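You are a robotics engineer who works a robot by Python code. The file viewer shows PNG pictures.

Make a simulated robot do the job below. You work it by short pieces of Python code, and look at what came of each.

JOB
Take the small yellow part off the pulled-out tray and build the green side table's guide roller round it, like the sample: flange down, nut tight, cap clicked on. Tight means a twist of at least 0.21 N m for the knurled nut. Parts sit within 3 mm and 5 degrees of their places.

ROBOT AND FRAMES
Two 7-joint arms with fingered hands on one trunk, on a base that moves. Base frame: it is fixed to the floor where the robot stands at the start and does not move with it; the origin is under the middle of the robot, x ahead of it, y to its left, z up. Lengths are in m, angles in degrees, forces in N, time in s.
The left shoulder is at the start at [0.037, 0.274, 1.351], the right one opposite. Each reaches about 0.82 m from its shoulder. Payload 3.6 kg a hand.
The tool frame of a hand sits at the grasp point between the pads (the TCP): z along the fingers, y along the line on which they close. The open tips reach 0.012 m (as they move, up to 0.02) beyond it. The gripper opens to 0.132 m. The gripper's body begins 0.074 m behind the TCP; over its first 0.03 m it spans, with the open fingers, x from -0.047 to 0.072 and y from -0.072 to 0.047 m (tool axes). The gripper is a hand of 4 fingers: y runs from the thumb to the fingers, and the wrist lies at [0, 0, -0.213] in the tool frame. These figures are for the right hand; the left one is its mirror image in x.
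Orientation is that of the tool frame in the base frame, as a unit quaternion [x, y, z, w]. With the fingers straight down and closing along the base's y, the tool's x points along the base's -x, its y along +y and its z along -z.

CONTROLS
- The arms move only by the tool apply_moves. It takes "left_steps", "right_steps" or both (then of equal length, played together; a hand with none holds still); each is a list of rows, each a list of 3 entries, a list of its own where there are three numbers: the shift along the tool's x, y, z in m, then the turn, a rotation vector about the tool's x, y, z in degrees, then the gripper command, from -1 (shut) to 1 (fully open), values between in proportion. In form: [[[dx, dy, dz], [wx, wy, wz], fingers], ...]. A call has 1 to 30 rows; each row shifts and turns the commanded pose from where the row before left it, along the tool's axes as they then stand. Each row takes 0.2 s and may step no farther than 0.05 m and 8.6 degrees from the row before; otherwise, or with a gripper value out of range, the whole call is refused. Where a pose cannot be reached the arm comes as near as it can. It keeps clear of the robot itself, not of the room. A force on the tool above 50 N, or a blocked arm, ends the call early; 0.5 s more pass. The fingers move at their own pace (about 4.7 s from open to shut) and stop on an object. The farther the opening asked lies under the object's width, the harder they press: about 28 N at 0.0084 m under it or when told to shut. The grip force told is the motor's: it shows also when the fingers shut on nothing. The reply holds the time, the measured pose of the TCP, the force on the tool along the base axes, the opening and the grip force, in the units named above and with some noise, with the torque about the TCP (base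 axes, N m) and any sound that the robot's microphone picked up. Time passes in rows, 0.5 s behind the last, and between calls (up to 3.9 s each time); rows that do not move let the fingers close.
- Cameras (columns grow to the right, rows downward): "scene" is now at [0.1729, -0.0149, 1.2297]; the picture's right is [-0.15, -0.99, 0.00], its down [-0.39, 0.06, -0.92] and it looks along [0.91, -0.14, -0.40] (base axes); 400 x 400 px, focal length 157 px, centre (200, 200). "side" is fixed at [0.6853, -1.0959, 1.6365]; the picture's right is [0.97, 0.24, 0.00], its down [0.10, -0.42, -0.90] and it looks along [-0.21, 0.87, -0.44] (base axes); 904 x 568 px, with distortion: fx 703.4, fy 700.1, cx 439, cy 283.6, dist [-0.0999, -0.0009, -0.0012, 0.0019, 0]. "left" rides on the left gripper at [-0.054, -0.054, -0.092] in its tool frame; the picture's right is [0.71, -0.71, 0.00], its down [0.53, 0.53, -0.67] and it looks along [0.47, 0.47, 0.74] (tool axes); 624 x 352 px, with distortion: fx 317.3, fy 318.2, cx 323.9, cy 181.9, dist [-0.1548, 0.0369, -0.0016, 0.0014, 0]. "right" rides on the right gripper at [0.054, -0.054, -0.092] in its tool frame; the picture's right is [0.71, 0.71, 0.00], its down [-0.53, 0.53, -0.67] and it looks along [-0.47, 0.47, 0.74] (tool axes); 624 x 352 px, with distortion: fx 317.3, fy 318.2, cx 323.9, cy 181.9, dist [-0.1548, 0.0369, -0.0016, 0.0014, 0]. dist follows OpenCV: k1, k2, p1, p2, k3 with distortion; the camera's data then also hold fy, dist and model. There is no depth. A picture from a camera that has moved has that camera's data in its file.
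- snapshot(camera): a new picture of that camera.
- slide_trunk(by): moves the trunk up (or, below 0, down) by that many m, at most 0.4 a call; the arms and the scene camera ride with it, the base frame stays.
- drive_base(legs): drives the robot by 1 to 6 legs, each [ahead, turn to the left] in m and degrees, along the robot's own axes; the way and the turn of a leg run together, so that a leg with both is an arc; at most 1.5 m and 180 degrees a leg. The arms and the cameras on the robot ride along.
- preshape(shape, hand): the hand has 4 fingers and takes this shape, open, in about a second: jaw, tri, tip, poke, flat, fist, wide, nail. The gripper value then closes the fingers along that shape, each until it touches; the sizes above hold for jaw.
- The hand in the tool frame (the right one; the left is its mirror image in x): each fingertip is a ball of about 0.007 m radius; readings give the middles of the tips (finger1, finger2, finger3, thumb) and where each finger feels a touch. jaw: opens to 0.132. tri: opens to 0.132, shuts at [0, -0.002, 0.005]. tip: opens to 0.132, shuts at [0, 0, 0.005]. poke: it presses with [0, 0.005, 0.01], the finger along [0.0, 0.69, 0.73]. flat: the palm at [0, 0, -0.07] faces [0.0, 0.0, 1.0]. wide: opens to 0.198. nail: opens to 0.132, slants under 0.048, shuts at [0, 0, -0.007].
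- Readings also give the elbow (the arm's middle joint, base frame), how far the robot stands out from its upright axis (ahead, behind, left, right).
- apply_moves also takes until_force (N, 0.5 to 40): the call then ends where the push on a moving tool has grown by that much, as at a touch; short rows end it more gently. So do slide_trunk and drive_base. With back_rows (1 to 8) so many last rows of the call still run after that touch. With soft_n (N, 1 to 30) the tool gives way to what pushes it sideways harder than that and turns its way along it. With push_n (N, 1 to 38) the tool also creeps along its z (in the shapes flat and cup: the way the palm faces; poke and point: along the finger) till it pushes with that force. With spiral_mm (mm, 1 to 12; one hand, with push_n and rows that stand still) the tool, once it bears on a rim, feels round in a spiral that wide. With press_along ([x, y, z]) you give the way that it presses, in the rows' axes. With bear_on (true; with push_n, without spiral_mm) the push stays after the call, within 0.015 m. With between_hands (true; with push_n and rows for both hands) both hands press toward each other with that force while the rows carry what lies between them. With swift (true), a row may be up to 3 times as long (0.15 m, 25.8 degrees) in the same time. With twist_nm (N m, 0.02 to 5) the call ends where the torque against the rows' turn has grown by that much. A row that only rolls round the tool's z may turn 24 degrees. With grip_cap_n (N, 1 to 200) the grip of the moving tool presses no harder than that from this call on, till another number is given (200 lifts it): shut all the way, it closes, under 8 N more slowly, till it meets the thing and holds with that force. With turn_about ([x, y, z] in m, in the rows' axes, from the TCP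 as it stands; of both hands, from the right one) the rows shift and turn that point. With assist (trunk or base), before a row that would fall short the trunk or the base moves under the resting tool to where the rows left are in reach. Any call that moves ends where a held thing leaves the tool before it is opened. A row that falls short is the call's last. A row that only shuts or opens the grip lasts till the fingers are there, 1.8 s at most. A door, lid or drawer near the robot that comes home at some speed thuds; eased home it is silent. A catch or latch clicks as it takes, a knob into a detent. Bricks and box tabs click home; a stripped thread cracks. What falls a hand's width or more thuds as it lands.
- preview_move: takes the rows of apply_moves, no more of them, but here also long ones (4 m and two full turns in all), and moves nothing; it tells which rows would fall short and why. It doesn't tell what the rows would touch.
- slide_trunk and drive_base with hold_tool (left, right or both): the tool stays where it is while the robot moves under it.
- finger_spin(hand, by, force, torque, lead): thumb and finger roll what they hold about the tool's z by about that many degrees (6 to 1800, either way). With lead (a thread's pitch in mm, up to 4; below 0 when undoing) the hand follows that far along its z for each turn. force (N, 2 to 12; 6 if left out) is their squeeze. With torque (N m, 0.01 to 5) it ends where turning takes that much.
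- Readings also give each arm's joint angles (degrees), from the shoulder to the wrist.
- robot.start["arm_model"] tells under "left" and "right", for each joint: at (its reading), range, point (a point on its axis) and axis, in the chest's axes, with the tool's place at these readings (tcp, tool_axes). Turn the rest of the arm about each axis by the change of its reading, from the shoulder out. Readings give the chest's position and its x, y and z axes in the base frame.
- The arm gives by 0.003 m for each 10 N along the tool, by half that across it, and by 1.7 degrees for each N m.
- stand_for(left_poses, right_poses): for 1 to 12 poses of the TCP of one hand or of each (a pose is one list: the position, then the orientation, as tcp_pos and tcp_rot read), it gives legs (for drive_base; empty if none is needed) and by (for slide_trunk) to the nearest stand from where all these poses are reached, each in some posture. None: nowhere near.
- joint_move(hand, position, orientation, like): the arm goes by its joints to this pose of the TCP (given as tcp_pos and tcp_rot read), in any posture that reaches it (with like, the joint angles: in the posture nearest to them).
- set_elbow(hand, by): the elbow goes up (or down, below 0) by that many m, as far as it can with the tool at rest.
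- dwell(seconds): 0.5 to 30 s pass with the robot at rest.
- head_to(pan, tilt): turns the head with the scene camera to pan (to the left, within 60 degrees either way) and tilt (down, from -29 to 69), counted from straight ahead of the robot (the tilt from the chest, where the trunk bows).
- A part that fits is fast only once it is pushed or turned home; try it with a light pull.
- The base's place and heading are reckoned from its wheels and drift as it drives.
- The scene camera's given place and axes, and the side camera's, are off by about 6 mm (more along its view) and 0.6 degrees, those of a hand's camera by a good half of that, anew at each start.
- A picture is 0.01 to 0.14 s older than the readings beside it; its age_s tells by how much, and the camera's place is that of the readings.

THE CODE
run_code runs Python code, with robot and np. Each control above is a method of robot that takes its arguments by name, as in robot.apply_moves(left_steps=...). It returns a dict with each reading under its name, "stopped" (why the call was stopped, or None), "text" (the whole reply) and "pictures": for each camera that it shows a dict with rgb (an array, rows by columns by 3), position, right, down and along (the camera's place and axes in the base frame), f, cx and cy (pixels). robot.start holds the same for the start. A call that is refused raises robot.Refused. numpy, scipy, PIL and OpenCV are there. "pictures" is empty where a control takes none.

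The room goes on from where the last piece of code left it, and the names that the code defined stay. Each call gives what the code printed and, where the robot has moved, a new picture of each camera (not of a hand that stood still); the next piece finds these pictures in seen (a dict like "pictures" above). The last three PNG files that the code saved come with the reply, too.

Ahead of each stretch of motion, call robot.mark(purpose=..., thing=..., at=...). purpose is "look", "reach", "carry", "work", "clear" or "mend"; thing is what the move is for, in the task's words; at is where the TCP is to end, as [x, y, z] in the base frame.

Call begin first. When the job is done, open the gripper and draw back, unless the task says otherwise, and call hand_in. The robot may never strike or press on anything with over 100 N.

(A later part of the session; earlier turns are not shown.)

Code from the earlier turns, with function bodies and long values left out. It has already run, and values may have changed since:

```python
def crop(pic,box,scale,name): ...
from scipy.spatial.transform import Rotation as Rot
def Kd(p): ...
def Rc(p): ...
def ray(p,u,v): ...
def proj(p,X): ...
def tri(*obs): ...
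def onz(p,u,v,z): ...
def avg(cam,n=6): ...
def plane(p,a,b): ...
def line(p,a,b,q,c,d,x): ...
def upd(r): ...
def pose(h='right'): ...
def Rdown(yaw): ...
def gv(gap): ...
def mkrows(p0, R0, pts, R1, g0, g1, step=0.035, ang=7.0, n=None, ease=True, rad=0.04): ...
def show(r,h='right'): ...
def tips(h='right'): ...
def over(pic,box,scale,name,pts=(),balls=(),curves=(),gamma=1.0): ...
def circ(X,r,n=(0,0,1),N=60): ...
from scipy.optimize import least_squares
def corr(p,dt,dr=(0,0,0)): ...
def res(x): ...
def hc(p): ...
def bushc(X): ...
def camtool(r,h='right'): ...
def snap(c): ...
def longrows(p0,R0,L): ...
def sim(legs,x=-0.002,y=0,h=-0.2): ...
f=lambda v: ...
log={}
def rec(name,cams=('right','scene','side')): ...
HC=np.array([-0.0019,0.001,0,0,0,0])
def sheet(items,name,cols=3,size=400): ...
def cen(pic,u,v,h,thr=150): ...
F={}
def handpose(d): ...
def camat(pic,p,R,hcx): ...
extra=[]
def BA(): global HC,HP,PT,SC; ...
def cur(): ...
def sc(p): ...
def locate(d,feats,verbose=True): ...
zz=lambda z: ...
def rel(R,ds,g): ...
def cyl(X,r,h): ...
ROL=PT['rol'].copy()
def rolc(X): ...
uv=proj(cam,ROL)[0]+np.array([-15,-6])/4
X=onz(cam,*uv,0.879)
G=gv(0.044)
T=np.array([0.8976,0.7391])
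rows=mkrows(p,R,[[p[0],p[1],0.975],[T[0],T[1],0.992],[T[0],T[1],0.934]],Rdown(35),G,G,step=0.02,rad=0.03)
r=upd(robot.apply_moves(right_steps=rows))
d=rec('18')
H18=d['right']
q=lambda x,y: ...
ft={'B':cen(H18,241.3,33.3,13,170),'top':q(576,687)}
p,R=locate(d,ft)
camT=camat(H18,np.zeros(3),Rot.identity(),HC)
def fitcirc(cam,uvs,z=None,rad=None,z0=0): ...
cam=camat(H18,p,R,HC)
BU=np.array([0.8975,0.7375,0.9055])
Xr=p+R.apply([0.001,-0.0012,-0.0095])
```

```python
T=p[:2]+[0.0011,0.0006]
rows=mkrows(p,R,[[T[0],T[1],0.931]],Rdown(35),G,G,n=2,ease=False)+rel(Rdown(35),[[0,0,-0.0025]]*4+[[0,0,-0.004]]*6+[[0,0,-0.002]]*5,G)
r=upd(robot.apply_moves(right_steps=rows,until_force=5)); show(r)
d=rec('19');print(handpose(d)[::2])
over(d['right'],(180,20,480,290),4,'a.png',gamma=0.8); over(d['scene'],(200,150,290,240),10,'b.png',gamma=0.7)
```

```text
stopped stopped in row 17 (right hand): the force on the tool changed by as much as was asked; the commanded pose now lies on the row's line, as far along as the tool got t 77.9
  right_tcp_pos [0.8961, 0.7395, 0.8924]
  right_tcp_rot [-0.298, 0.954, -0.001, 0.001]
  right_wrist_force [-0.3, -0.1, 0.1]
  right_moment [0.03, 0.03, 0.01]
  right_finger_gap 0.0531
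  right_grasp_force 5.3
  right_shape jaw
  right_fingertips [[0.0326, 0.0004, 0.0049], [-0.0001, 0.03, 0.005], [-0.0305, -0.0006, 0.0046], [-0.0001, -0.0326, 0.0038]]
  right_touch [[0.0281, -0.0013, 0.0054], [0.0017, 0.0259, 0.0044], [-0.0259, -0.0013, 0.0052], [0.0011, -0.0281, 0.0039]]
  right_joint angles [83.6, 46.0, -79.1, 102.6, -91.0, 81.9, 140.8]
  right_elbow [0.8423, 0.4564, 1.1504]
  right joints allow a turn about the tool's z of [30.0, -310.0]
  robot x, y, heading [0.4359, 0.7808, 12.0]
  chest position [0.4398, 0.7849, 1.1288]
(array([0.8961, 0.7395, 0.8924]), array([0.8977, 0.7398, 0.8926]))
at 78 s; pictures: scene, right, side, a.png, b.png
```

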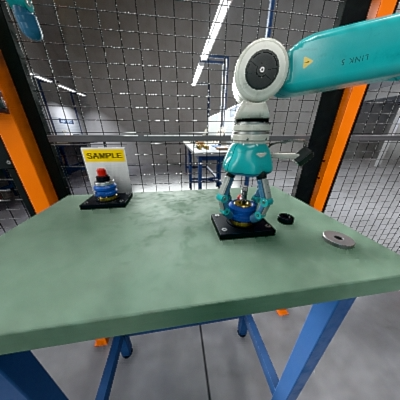

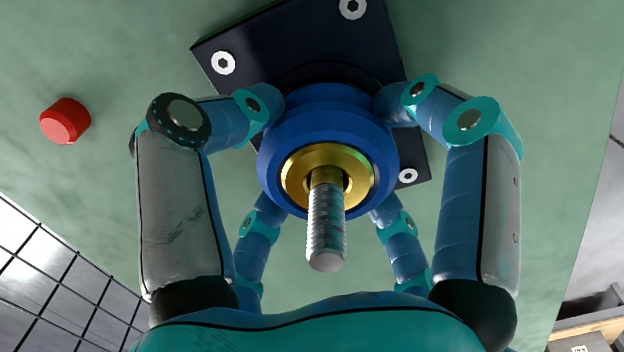

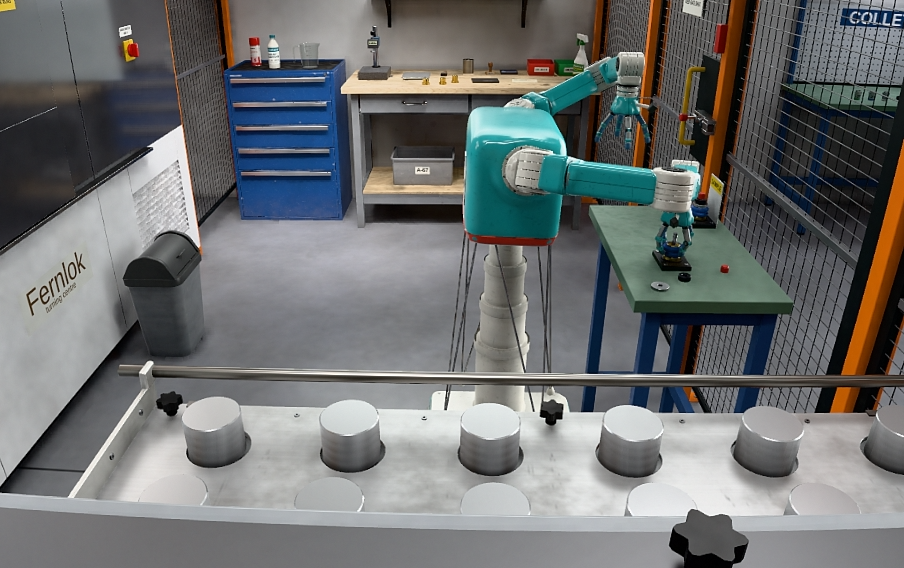

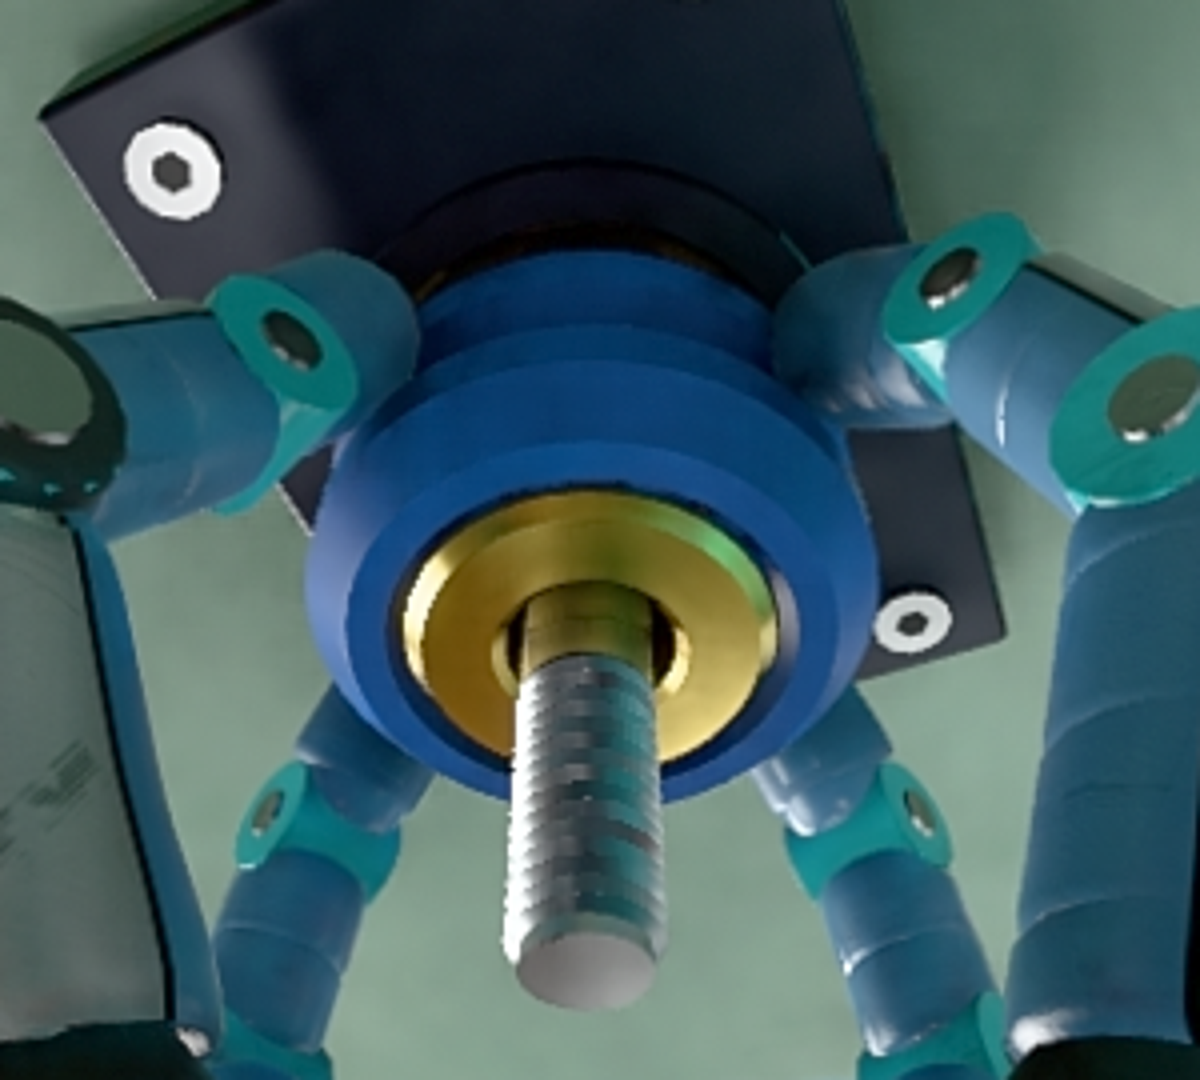

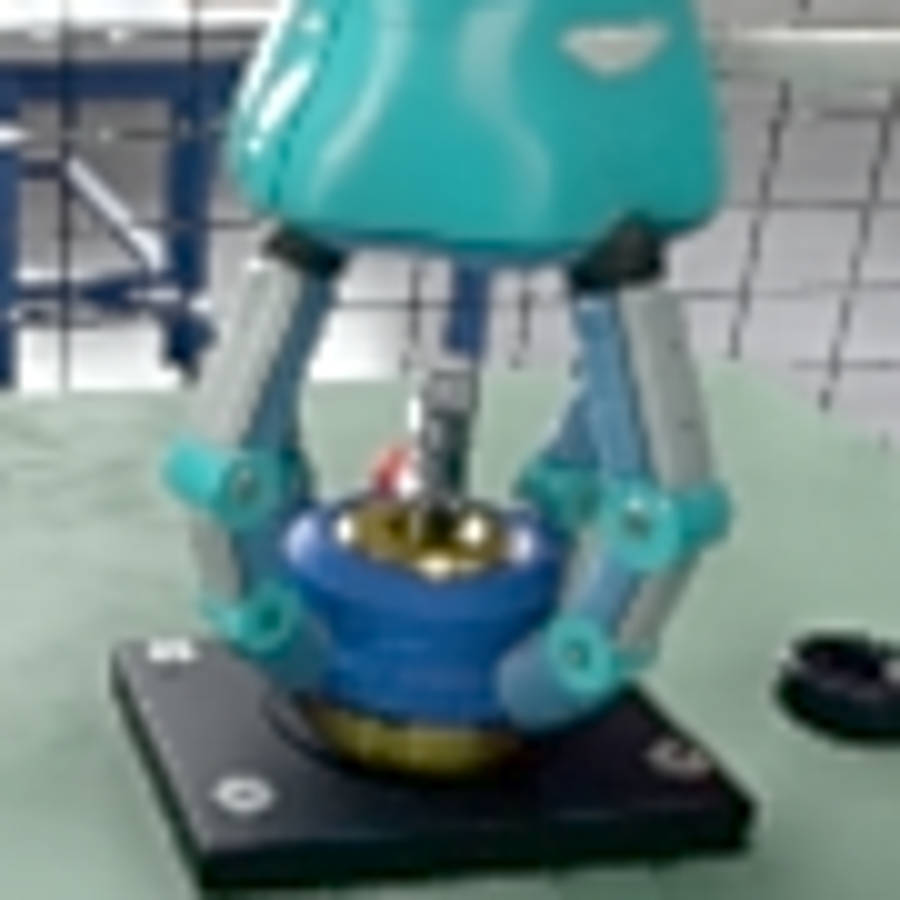

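```python
p,R=cur()
WA=PT['wash'].copy()
robot.mark(purpose='clear',thing='blue roller',at=[p[0],p[1],0.96])
rows=[[[0,0,0],[0,0,0],gv(0.066)]]+mkrows(p,R,[[p[0],p[1],0.96]],Rdown(35),gv(0.066),gv(0.066),step=0.02)
r=upd(robot.apply_moves(right_steps=rows)); print(r['stopped'],r['right_tcp_pos'],r['right_finger_gap'])
assert r['stopped'] is None and r['right_tcp_pos'][2]>0.955
rec('20')
p,R=cur()
robot.mark(purpose='reach',thing='washer',at=[WA[0],WA[1],0.862])
rows=mkrows(p,R,[[WA[0],WA[1],0.96],[WA[0],WA[1],0.885]],Rdown(35),gv(0.060),gv(0.060),step=0.028,rad=0.06)
pv=robot.preview_move(right_steps=rows)['text'];print(pv);assert pv.startswith('every row')
r=upd(robot.apply_moves(right_steps=rows)); show(r)
d=rec('21');print(handpose(d)[::2])
p,R=cur();cam=camat(d['right'],p,R,HC)
def wasc(X): return [circ(X,0.007)]+cyl(X,0.023,0.005)
over(cam,(240,40,420,190),6,'a.png',curves=wasc(WA)); over(d['scene'],(200,150,400,270),6,'b.png',gamma=0.7)
```

```text
None [0.8969, 0.7394, 0.9589] 0.0647
every row is in reach
right fingertips at the last pose, as now bent (base frame): [[0.828, 0.547, 0.88], [0.838, 0.601, 0.88], [0.892, 0.592, 0.879], [0.882, 0.537, 0.878]]
stopped None t 82.8
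  right_tcp_pos [0.859, 0.5683, 0.8841]
  right_tcp_rot [-0.299, 0.954, 0.0, -0.001]
  right_wrist_force [0.6, -0.2, 0.6]
  right_moment [-0.04, 0.0, 0.0]
  right_finger_gap 0.0597
  right_grasp_force 0.0
  right_shape jaw
  right_fingertips [[0.0364, 0.0, 0.0052], [0.0005, 0.0367, 0.0048], [-0.0357, -0.0006, 0.0051], [-0.0005, -0.0371, 0.0051]]
  right_joint angles [73.3, 77.5, -77.8, 125.2, -92.0, 76.6, 131.0]
  right_elbow [0.7612, 0.307, 1.1683]
  right joints allow a turn about the tool's z of [40.0, -300.0]
  robot x, y, heading [0.4359, 0.7808, 12.0]
  chest position [0.4385, 0.7851, 1.1277]
(array([0.859 , 0.5683, 0.8841]), array([0.8583, 0.5687, 0.8851]))
at 83 s; pictures: scene, right, side, a.png, b.png
```

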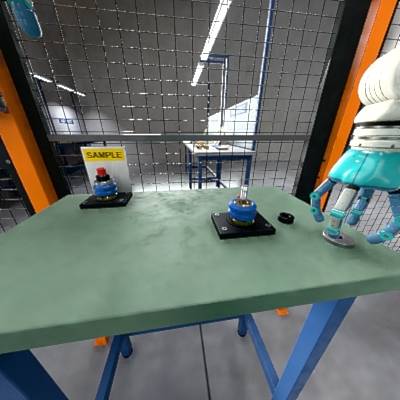

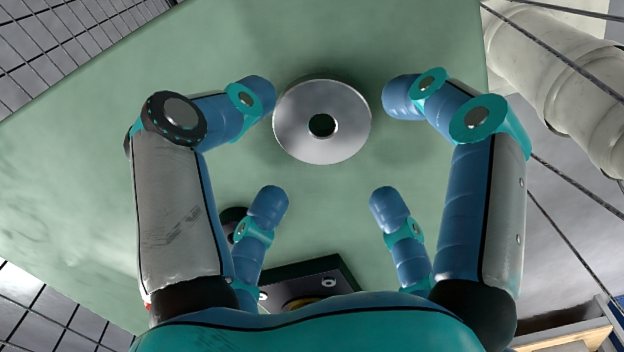

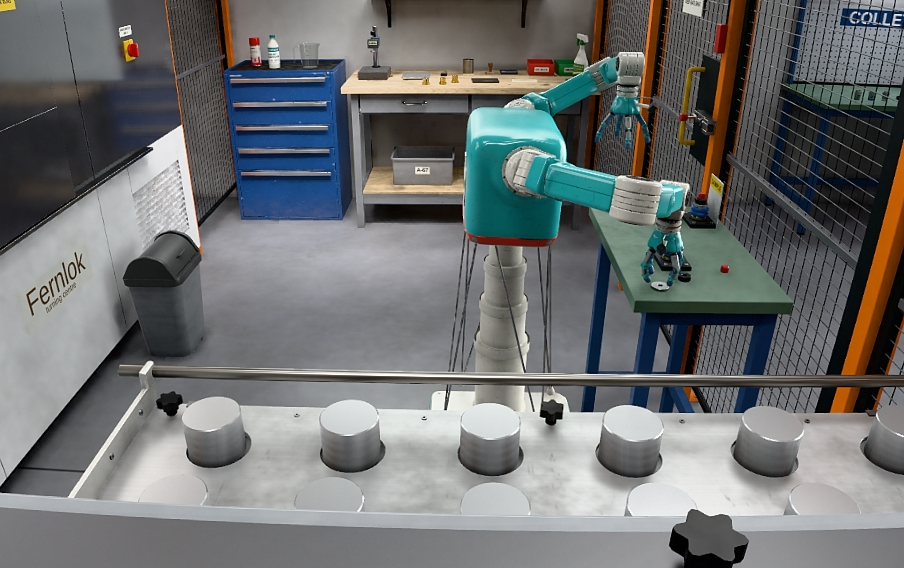

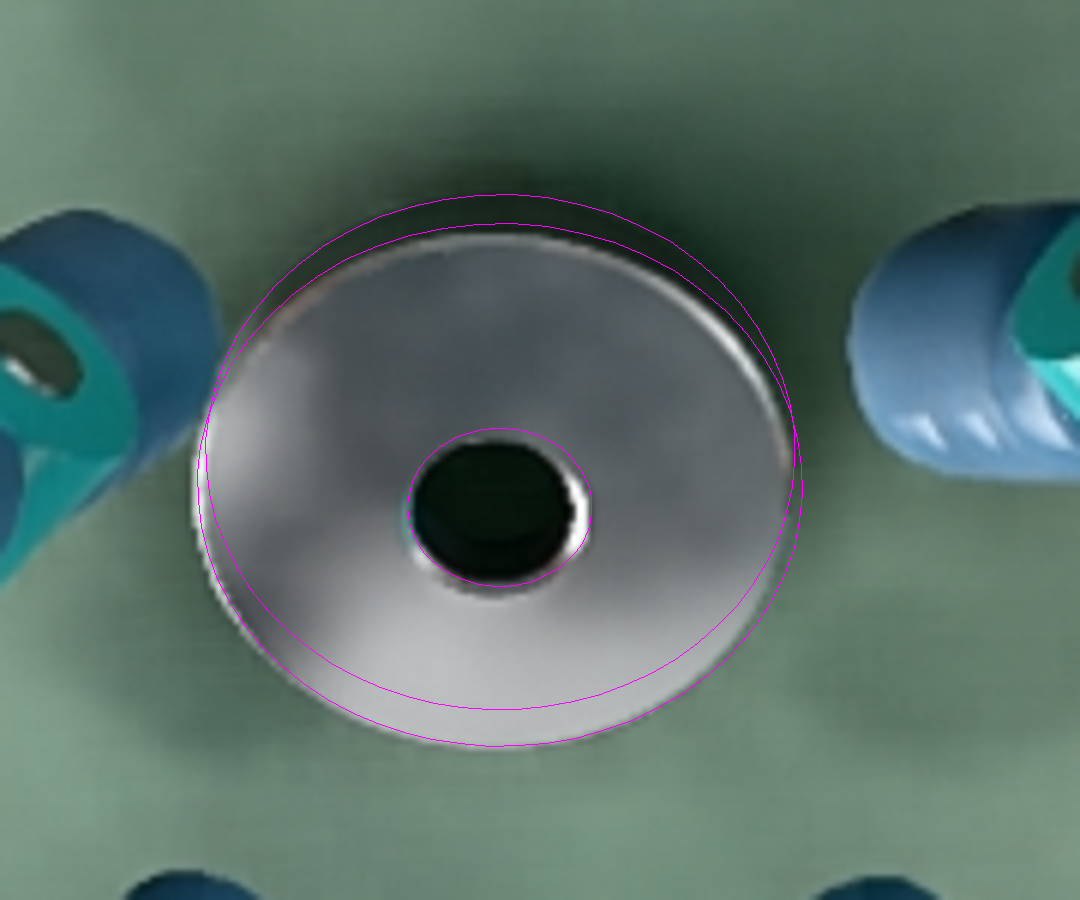

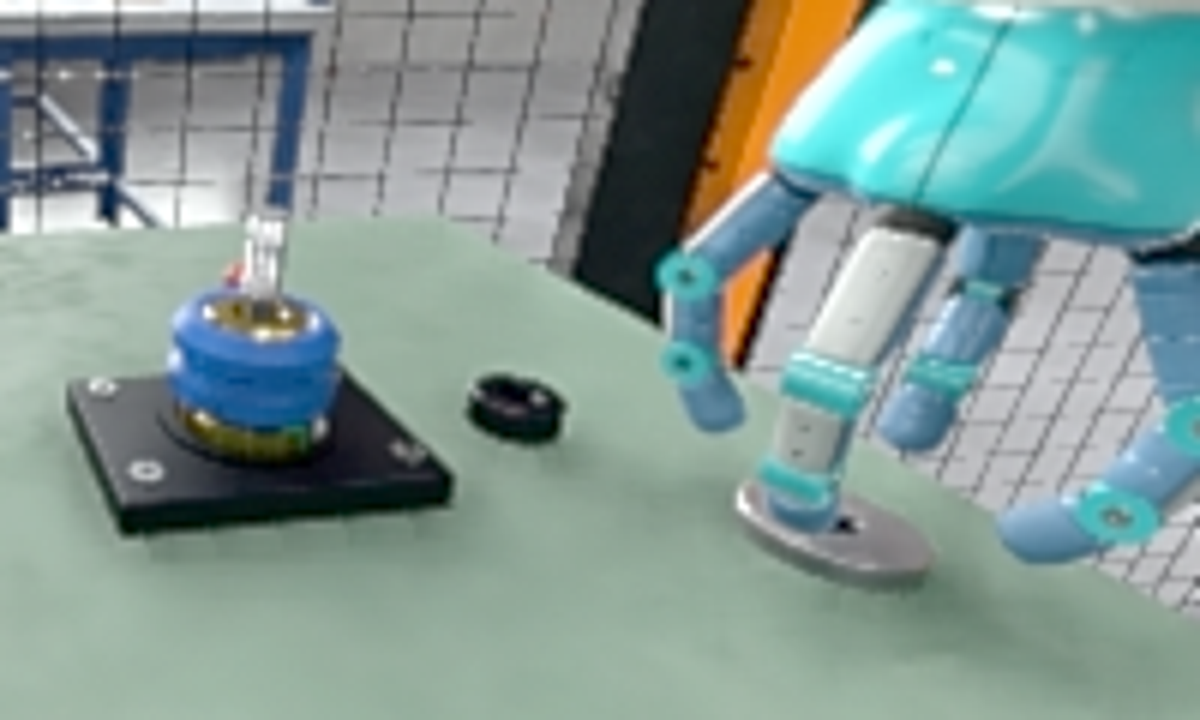

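```python
H19=log['19']['right'];q=lambda x,y:(180+x/4-.5,20+y/4-.5)
F['H19']={'B':cen(H19,222.7,62.2,15,170),'D':cen(H19,407.5,175,12,150),'top':q(586,971)}
F['H18']=dict(ft)
F['H21']={'wash':(240+495/6-.5,40+518/6-.5)}
F.pop('H16',None)
def onaxis(v,t,s):
    def f(pt,hp):
        p,R=hp[v];return ((p+R.apply(t))-pt['top'])[:2]/s
    return f
extra[:]=[onaxis('15',[0,0.0002,0.005],4e-4),onaxis('19',[0.001,-0.0012,0.005],4e-4)]
BA()
```

```text
H7 {'B': (-0.0, -0.0), 'C': (-0.0, -0.1), 'D': (-0.1, 0.1), 'top': (-0.0, 0.1), 'cap': (0.0, 0.3), 'rol': (0.1, -0.4), 'k1': (0.2, 0.1), 'k2': (0.1, 0.1)}
H8 {'A': (0.0, 0.1), 'B': (0.2, -0.3), 'rol': (-0.1, 0.4), 'k1': (-0.2, 0.2), 'k2': (-0.1, -0.1), 'nut': (0.0, -0.1)}
H9 {'D': (-0.1, -0.3), 'top': (-0.1, 0.4), 'cap': (0.1, -0.1), '@bt': (-0.1, 0.0)}
C7 {'A': (-0.1, -0.2), 'B': (-0.1, -0.4), 'C': (0.2, 0.4), 'D': (0.0, -0.1), 'top': (0.4, 0.1), 'cap': (-0.0, 0.1), 'rol': (-0.0, 0.4), 'nut': (-0.2, -0.1), 'wash': (-0.2, -0.1), 'k1': (0.4, 0.5), 'k3': (-0.0, 0.0)}
C9 {'A': (-0.1, 0.0), 'B': (-0.0, -0.0), 'C': (-0.0, 0.2), 'D': (-0.0, 0.1), 'top': (0.3, -0.3), 'rol': (0.1, 0.2), 'nut': (0.1, 0.0), 'wash': (0.1, 0.0), '@bt': (-0.4, 0.0), '@bb': (-0.2, -0.0)}
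C8 {'@bt': (0.1, -0.1), '@bb': (-0.1, -0.0)}
H10 {'B': (0.1, 0.1), '@bt': (-0.1, 0.0), 'cap': (0.0, -0.1)}
H11 {'B': (0.2, -0.1), 'C': (-0.2, 0.2), 'cap': (-0.1, 0.1)}
H14 {'B': (-0.0, 0.2), 'A': (0.0, -0.1), 'D': (0.0, 0.1), 'top': (-0.0, -0.0), 'cap': (-0.0, -0.1)}
H15 {'B': (-0.0, -0.1), 'A': (-0.1, 0.0), 'D': (0.3, -0.1), 'top': (-0.1, -0.0), '@bt': (-0.1, -0.1)}
H19 {'B': (-0.2, -0.1), 'D': (-0.0, 0.0), 'top': (0.2, -0.0)}
H18 {'B': (-0.0, 0.0), 'top': (0.0, -0.1)}
H21 {'wash': (0.0, -0.0)}
tips [[-1.1, 1.5], [-1.3, -0.3], [-0.5, -0.7], [1.1, 3.7]]
cost 22.80792470615125 HC [-0.0012  0.0018 -0.0049 -0.1551 -0.1776 -0.1492] SC [ 0.0013  0.0016  0.0074 -0.0593 -0.0144 -0.1281]
@bb [ 0.0003 -0.      0.0305] [0.4 0.4 1.1]
@bt [ 0.0005  0.0002 -0.0115] [0.3 0.3 0.9]
A [0.8797 0.6893 0.8663] [0.4 0.4 0.9]
B [0.934  0.701  0.8663] [0.4 0.4 0.9]
C [0.9155 0.7865 0.8663] [0.4 0.4 0.9]
D [0.8612 0.7749 0.8663] [0.4 0.4 0.9]
cap [1.0365 0.7134 0.8659] [0.8 0.6 1.2]
k1 [1.1853 0.5684 0.8521] [4.2 1.4 4.2]
k2 [0.6545 1.159  0.8521] [2.8 6.4 4.2]
k3 [0.7967 0.4867 0.8521] [2.8 4.4 4.2]
nut [0.9261 0.6346 0.8636] [0.7 0.5 1.3]
rol [1.0528 0.5976 0.881 ] [1.1 0.7 1.5]
top [0.8976 0.7379 0.939 ] [0.3 0.3 0.9]
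wash [0.8609 0.5675 0.8578] [0.6 0.6 1.1]
10 [0.8982 0.739  0.9746] [-0.0005  0.0002 -0.0002]
11 [0.9379 0.7495 0.8975] [-0.0001  0.0002  0.0007]
14 [0.898  0.7385 0.8969] [0.0001 0.0001 0.0002]
15 [0.8977 0.7374 0.8944] [-0.0002 -0.0001 -0.0004]
18 [0.8959 0.738  0.9346] [-0.     -0.0005 -0.0004]
19 [0.8973 0.7393 0.8926] [ 0.0004 -0.0003  0.0001]
21 [0.8586 0.5684 0.8846] [-0.0001 -0.     -0.    ]
7 [0.8844 0.6761 1.2482] [ 0.     -0.0001 -0.    ]
8 [0.8847 0.6763 1.0594] [-0.0001  0.0004  0.0001]
9 [0.8984 0.7391 1.0394] [0.0003 0.0001 0.0001]
at 83 s; pictures: none, as the robot has not moved
```

```python
POST=PT['top'].copy();WA=PT['wash'].copy()
p,R=HP['21'];g=gv(0.060)
rows=mkrows(p,R,[[WA[0],WA[1]-0.0003,0.870]],Rdown(35),g,g,n=4,ease=False)+rel(Rdown(35),[[0,0,-0.0015]]*9,g)
r=upd(robot.apply_moves(right_steps=rows,until_force=3)); show(r)
d=rec('22');print(handpose(d)[::2])
over(d['right'],(220,50,440,240),5,'a.png'); over(d['scene'],(290,190,400,270),9,'b.png',gamma=0.8)
```

```text
stopped stopped in row 11 (right hand): the force on the tool changed by as much as was asked; the commanded pose now lies on the row's line, as far along as the tool got t 85.6
  right_tcp_pos [0.8614, 0.5675, 0.8631]
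  right_tcp_rot [-0.299, 0.954, 0.0, 0.0]
  right_wrist_force [-0.1, 0.0, 1.5]
  right_moment [0.06, 0.0, 0.01]
  right_finger_gap 0.0598
  right_grasp_force 0.0
  right_shape jaw
  right_fingertips [[0.0364, 0.0, 0.0052], [0.0005, 0.0367, 0.0048], [-0.0357, -0.0006, 0.0051], [-0.0005, -0.0371, 0.0051]]
  right_touch [None, [-0.0012, 0.0365, 0.0128], [-0.0359, -0.0006, 0.013], None]
  right_joint angles [70.9, 76.0, -78.9, 123.8, -95.1, 74.7, 131.0]
  right_elbow [0.7646, 0.3048, 1.1553]
  right joints allow a turn about the tool's z of [40.0, -300.0]
  robot x, y, heading [0.4359, 0.7808, 12.0]
  chest position [0.4384, 0.785, 1.1277]
(array([0.8614, 0.5675, 0.8631]), array([0.8622, 0.5691, 0.8628]))
at 86 s; pictures: scene, right, side, a.png, b.png
```

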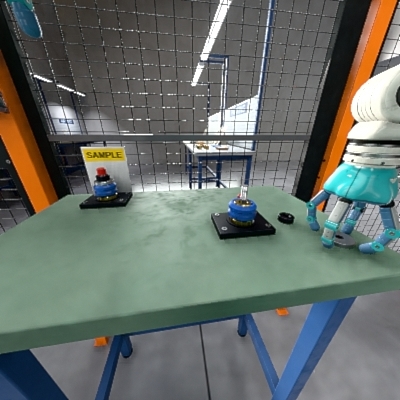

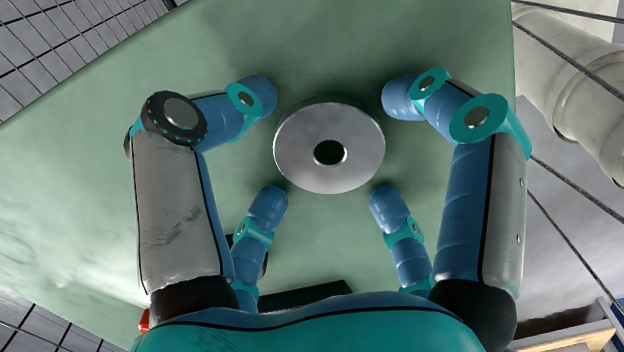

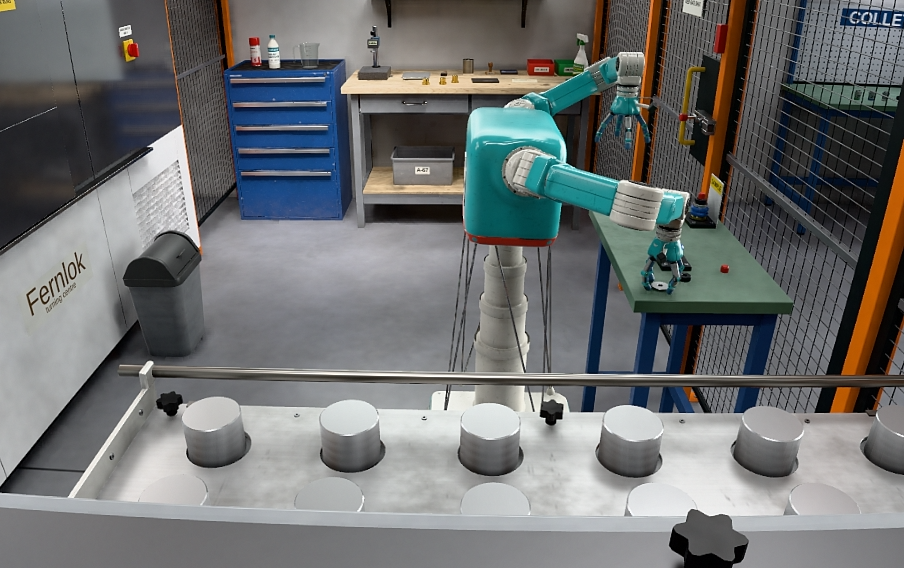

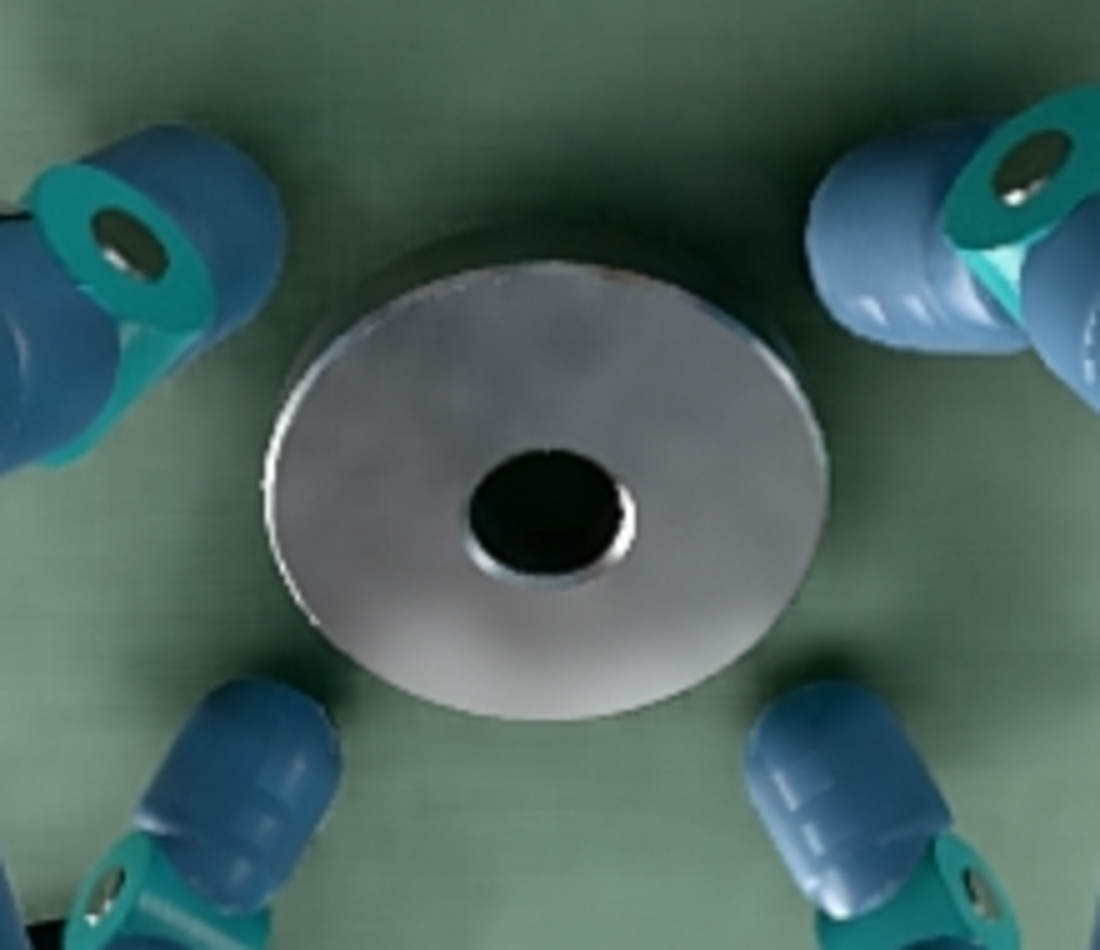

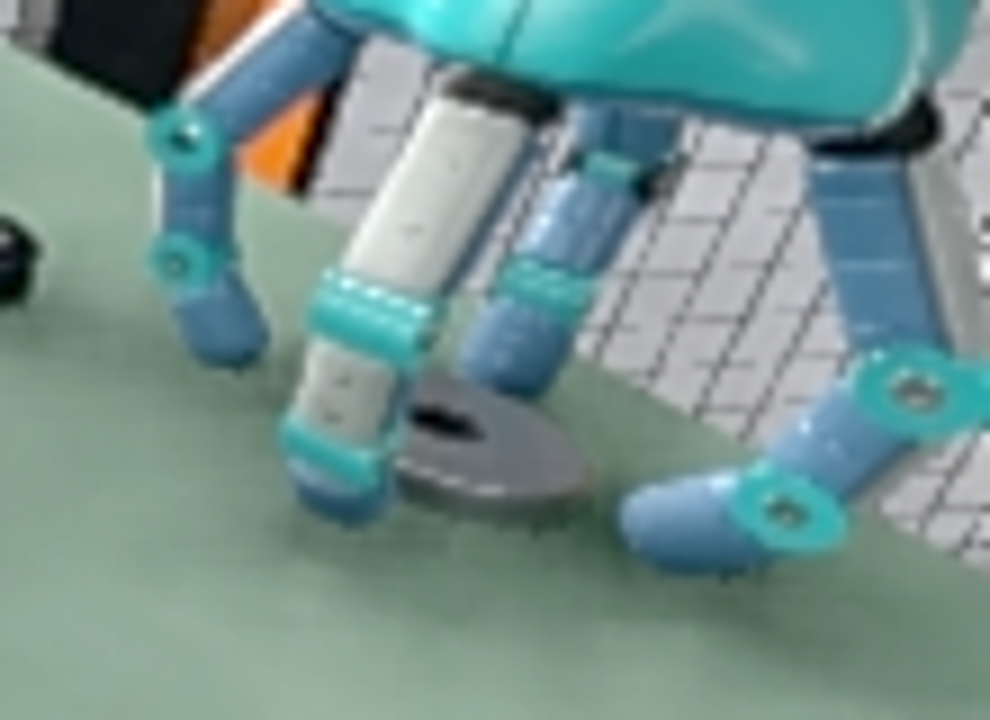

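```python
G=gv(0.037)
r=upd(robot.apply_moves(right_steps=[[[0,0,0],[0,0,0],G]]*2,grip_cap_n=6)); show(r)
d=rec('23');print(handpose(d)[::2])
over(d['right'],(220,50,440,240),5,'a.png'); over(d['scene'],(290,190,400,270),9,'b.png',gamma=0.8)
```

```text
stopped None t 86.7
  right_tcp_pos [0.8618, 0.5682, 0.8627]
  right_tcp_rot [-0.299, 0.954, 0.0, -0.001]
  right_wrist_force [-0.1, 0.1, 1.9]
  right_mean force [-0.09, -0.05, 1.22]
  right_moment [0.01, 0.02, 0.0]
  right_finger_gap 0.0446
  right_grasp_force 6.0
  right_shape jaw
  right_fingertips [[0.0271, -0.0005, 0.0039], [0.0004, 0.0269, 0.0045], [-0.0263, 0.0, 0.0045], [0.0003, -0.0283, 0.005]]
  right_touch [[0.0233, -0.0001, 0.006], [0.0002, 0.0213, 0.0056], [-0.0226, -0.0006, 0.006], [-0.0001, -0.023, 0.0059]]
  right_joint angles [70.9, 76.1, -78.8, 123.9, -95.0, 74.8, 130.9]
  right_elbow [0.7652, 0.306, 1.1545]
  right joints allow a turn about the tool's z of [40.0, -300.0]
  robot x, y, heading [0.4359, 0.7808, 12.0]
  chest position [0.4384, 0.7851, 1.1277]
(array([0.8618, 0.5682, 0.8627]), array([0.8618, 0.5682, 0.8622]))
at 87 s; pictures: scene, right, side, a.png, b.png
```

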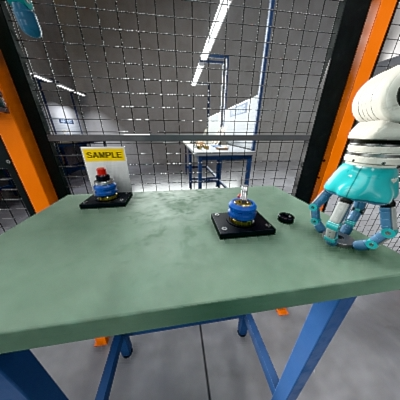

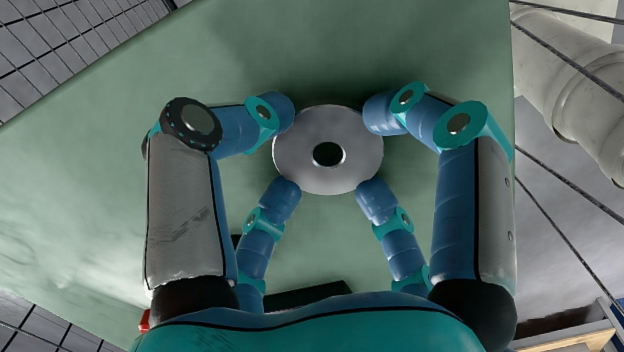

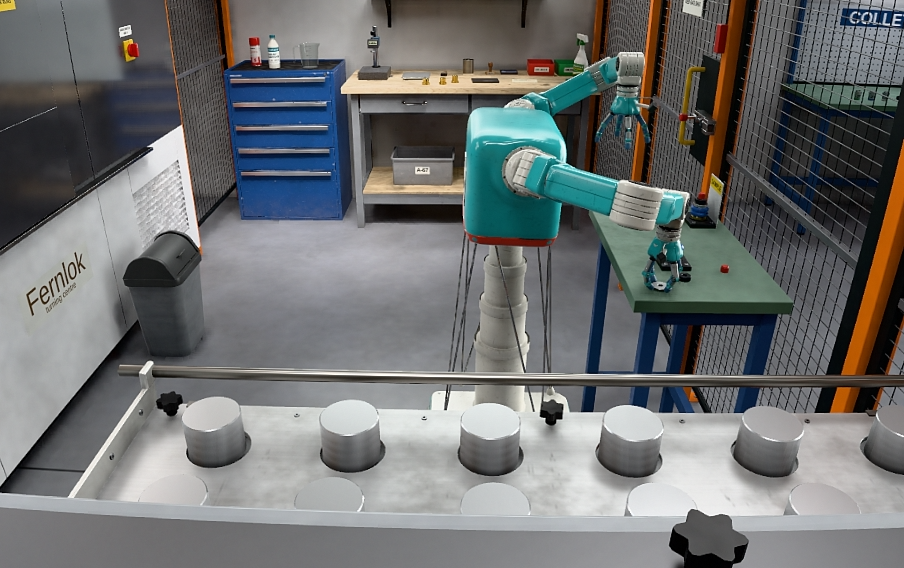

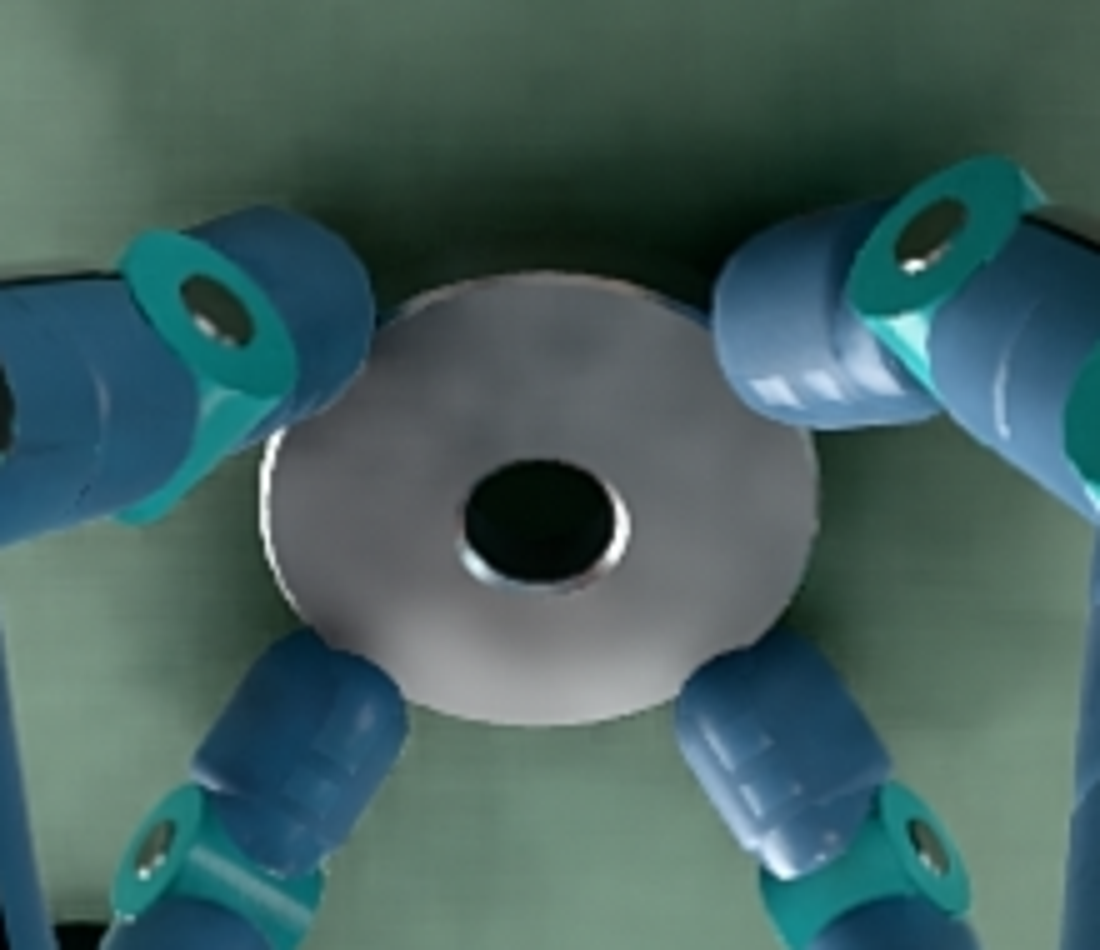

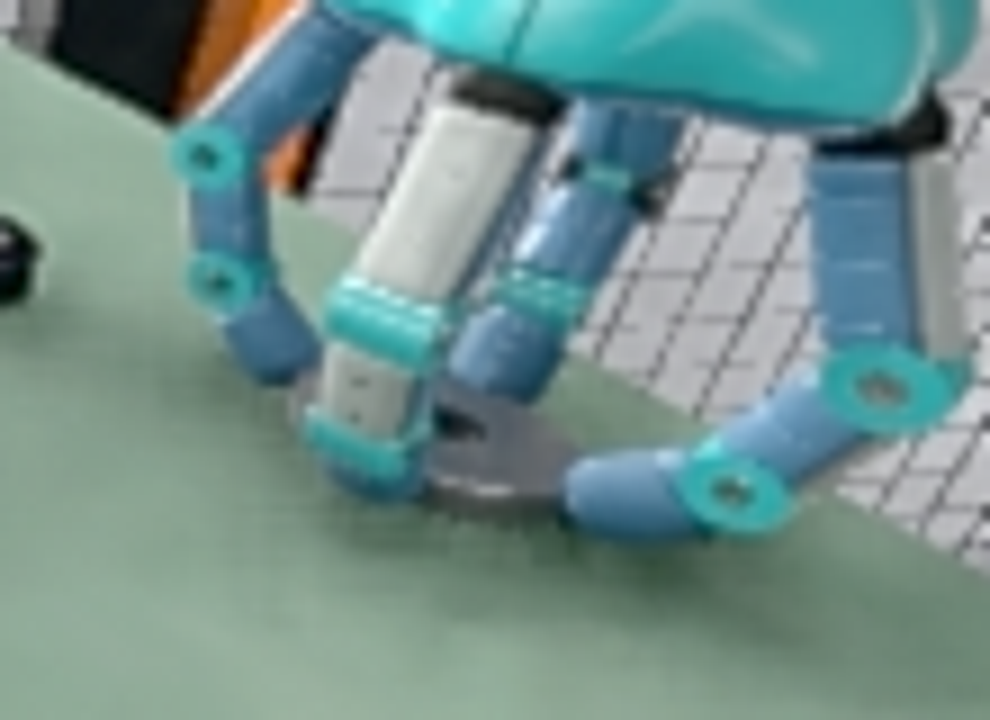

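```python
p,R=cur()
robot.mark(purpose='carry',thing='washer',at=[POST[0],POST[1],0.919])
r=upd(robot.apply_moves(right_steps=rel(R,[[0,0,z] for z in (0.002,0.003,0.004,0.004)],G))); show(r)
assert r['stopped'] is None and r['right_finger_gap']>0.043 and all(t is not None and t[2]<0.0085 for t in r['right_touch'])
p,R=cur()
rows=mkrows(p,R,[[p[0],p[1]+0.02,0.97],[POST[0],POST[1]+0.0005,0.972],[POST[0],POST[1]+0.0005,0.958]],Rdown(35),G,G,step=0.018,rad=0.05)
r=upd(robot.apply_moves(right_steps=rows)); show(r)
d=rec('24');print(handpose(d)[::2])
over(d['right'],(220,0,440,220),5,'a.png',gamma=0.8); over(d['scene'],(205,150,285,230),12,'b.png',gamma=0.8)
```

```text
stopped stopped in row 4 (right hand): the held thing left the tool; the commanded pose is now the measured one t 87.9
  right_tcp_pos [0.8624, 0.5673, 0.8764]
  right_tcp_rot [-0.299, 0.954, 0.0, -0.001]
  right_wrist_force [-0.9, 0.9, 0.3]
  right_moment [-0.03, 0.03, -0.02]
  right_finger_gap 0.0359
  right_grasp_force 0.1
  right_shape jaw
  right_fingertips [[0.0215, 0.0002, 0.0041], [0.0002, 0.0215, 0.0042], [-0.0215, 0.0, 0.0041], [-0.0001, -0.0226, 0.0047]]
  right_joint angles [72.1, 76.8, -77.8, 124.3, -93.3, 76.0, 130.6]
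  right_elbow [0.7616, 0.3077, 1.1642]
  right joints allow a turn about the tool's z of [40.0, -300.0]
  robot x, y, heading [0.4359, 0.7808, 12.0]
  chest position [0.4386, 0.785, 1.1277]
Traceback (most recent call last):
  File "code43", line 5, in <module>
    assert r['stopped'] is None and r['right_finger_gap']>0.043 and all(t is not None and t[2]<0.0085 for t in r['right_touch'])
           ^^^^^^^^^^^^^^^^^^^^^^^^^^^^^^^^^^^^^^^^^^^^^^^^^^^^^^^^^^^^^^^^^^^^^^^^^^^^^^^^^^^^^^^^^^^^^^^^^^^^^^^^^^^^^^^^^^^^^
AssertionError
at 88 s; pictures: scene, right, side
```

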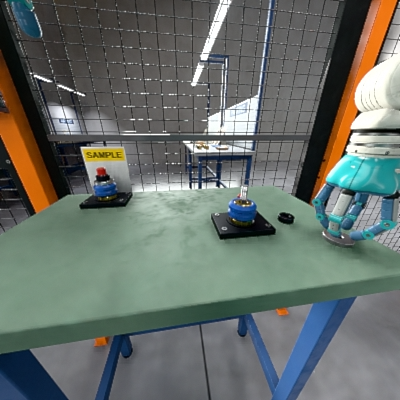

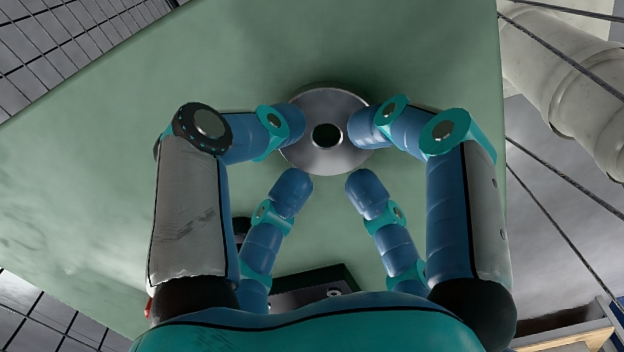

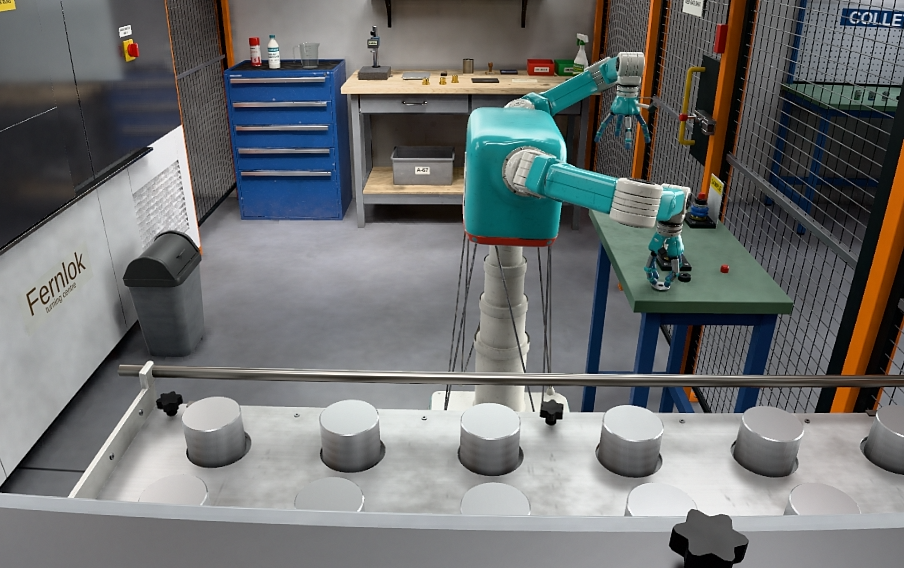

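```python
p,R=cur()
robot.mark(purpose='mend',thing='washer',at=[WA[0],WA[1],0.86])
rows=mkrows(p,R,[[WA[0]+0.001,WA[1]+0.0005,0.886]],Rdown(20),gv(0.05),gv(0.07),n=4)
r=upd(robot.apply_moves(right_steps=rows))
r=upd(robot.preshape(shape='nail',hand='right')); show(r)
r=upd(robot.apply_moves(right_steps=rel(Rdown(20),[[0,0,-0.001]]*8,gv(0.055))+[[[0,0,0],[0,0,0],gv(0.055)]])); show(r)
d=rec('24');print(handpose(d)[::2])
over(d['right'],(180,30,480,270),4,'a.png',gamma=0.8); over(d['scene'],(270,170,400,270),8,'b.png',gamma=0.8)
```

```text
stopped None t 90.0
  right_tcp_pos [0.8608, 0.5683, 0.8856]
  right_tcp_rot [-0.173, 0.985, 0.0, 0.001]
  right_wrist_force [0.3, 0.2, 0.8]
  right_moment [0.03, -0.02, 0.01]
  right_finger_gap 0.1259
  right_grasp_force 0.2
  right_shape nail
  right_fingertips [[0.0912, 0.0, -0.0049], [-0.0005, 0.0719, 0.0052], [-0.0938, 0.0003, -0.007], [-0.0001, -0.0722, 0.0056]]
  right_joint angles [72.5, 77.5, -76.6, 125.1, -92.4, 77.0, 145.6]
  right_elbow [0.7603, 0.3027, 1.1643]
  robot x, y, heading [0.4359, 0.7808, 12.0]
  chest position [0.4385, 0.785, 1.1277]
stopped None t 92.3
  right_tcp_pos [0.8616, 0.5694, 0.8769]
  right_tcp_rot [-0.173, 0.985, 0.0, 0.001]
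  right_wrist_force [0.0, 0.2, -0.2]
  right_moment [0.0, -0.01, 0.04]
  right_finger_gap 0.0554
  right_grasp_force 0.0
  right_shape nail
  right_fingertips [[0.0957, 0.001, -0.0086], [-0.0006, 0.034, -0.003], [-0.0953, 0.0, -0.0094], [0.0001, -0.0338, -0.0032]]
  right_joint angles [71.6, 76.9, -77.0, 124.7, -93.6, 76.4, 145.9]
  right_elbow [0.7618, 0.3057, 1.1593]
  right joints allow a turn about the tool's z of [20.0, -310.0]
  robot x, y, heading [0.4359, 0.7808, 12.0]
  chest position [0.4385, 0.785, 1.1277]
(array([0.8616, 0.5694, 0.8769]), array([0.8602, 0.5688, 0.8768]))
at 92 s; pictures: scene, right, side, a.png, b.png
```

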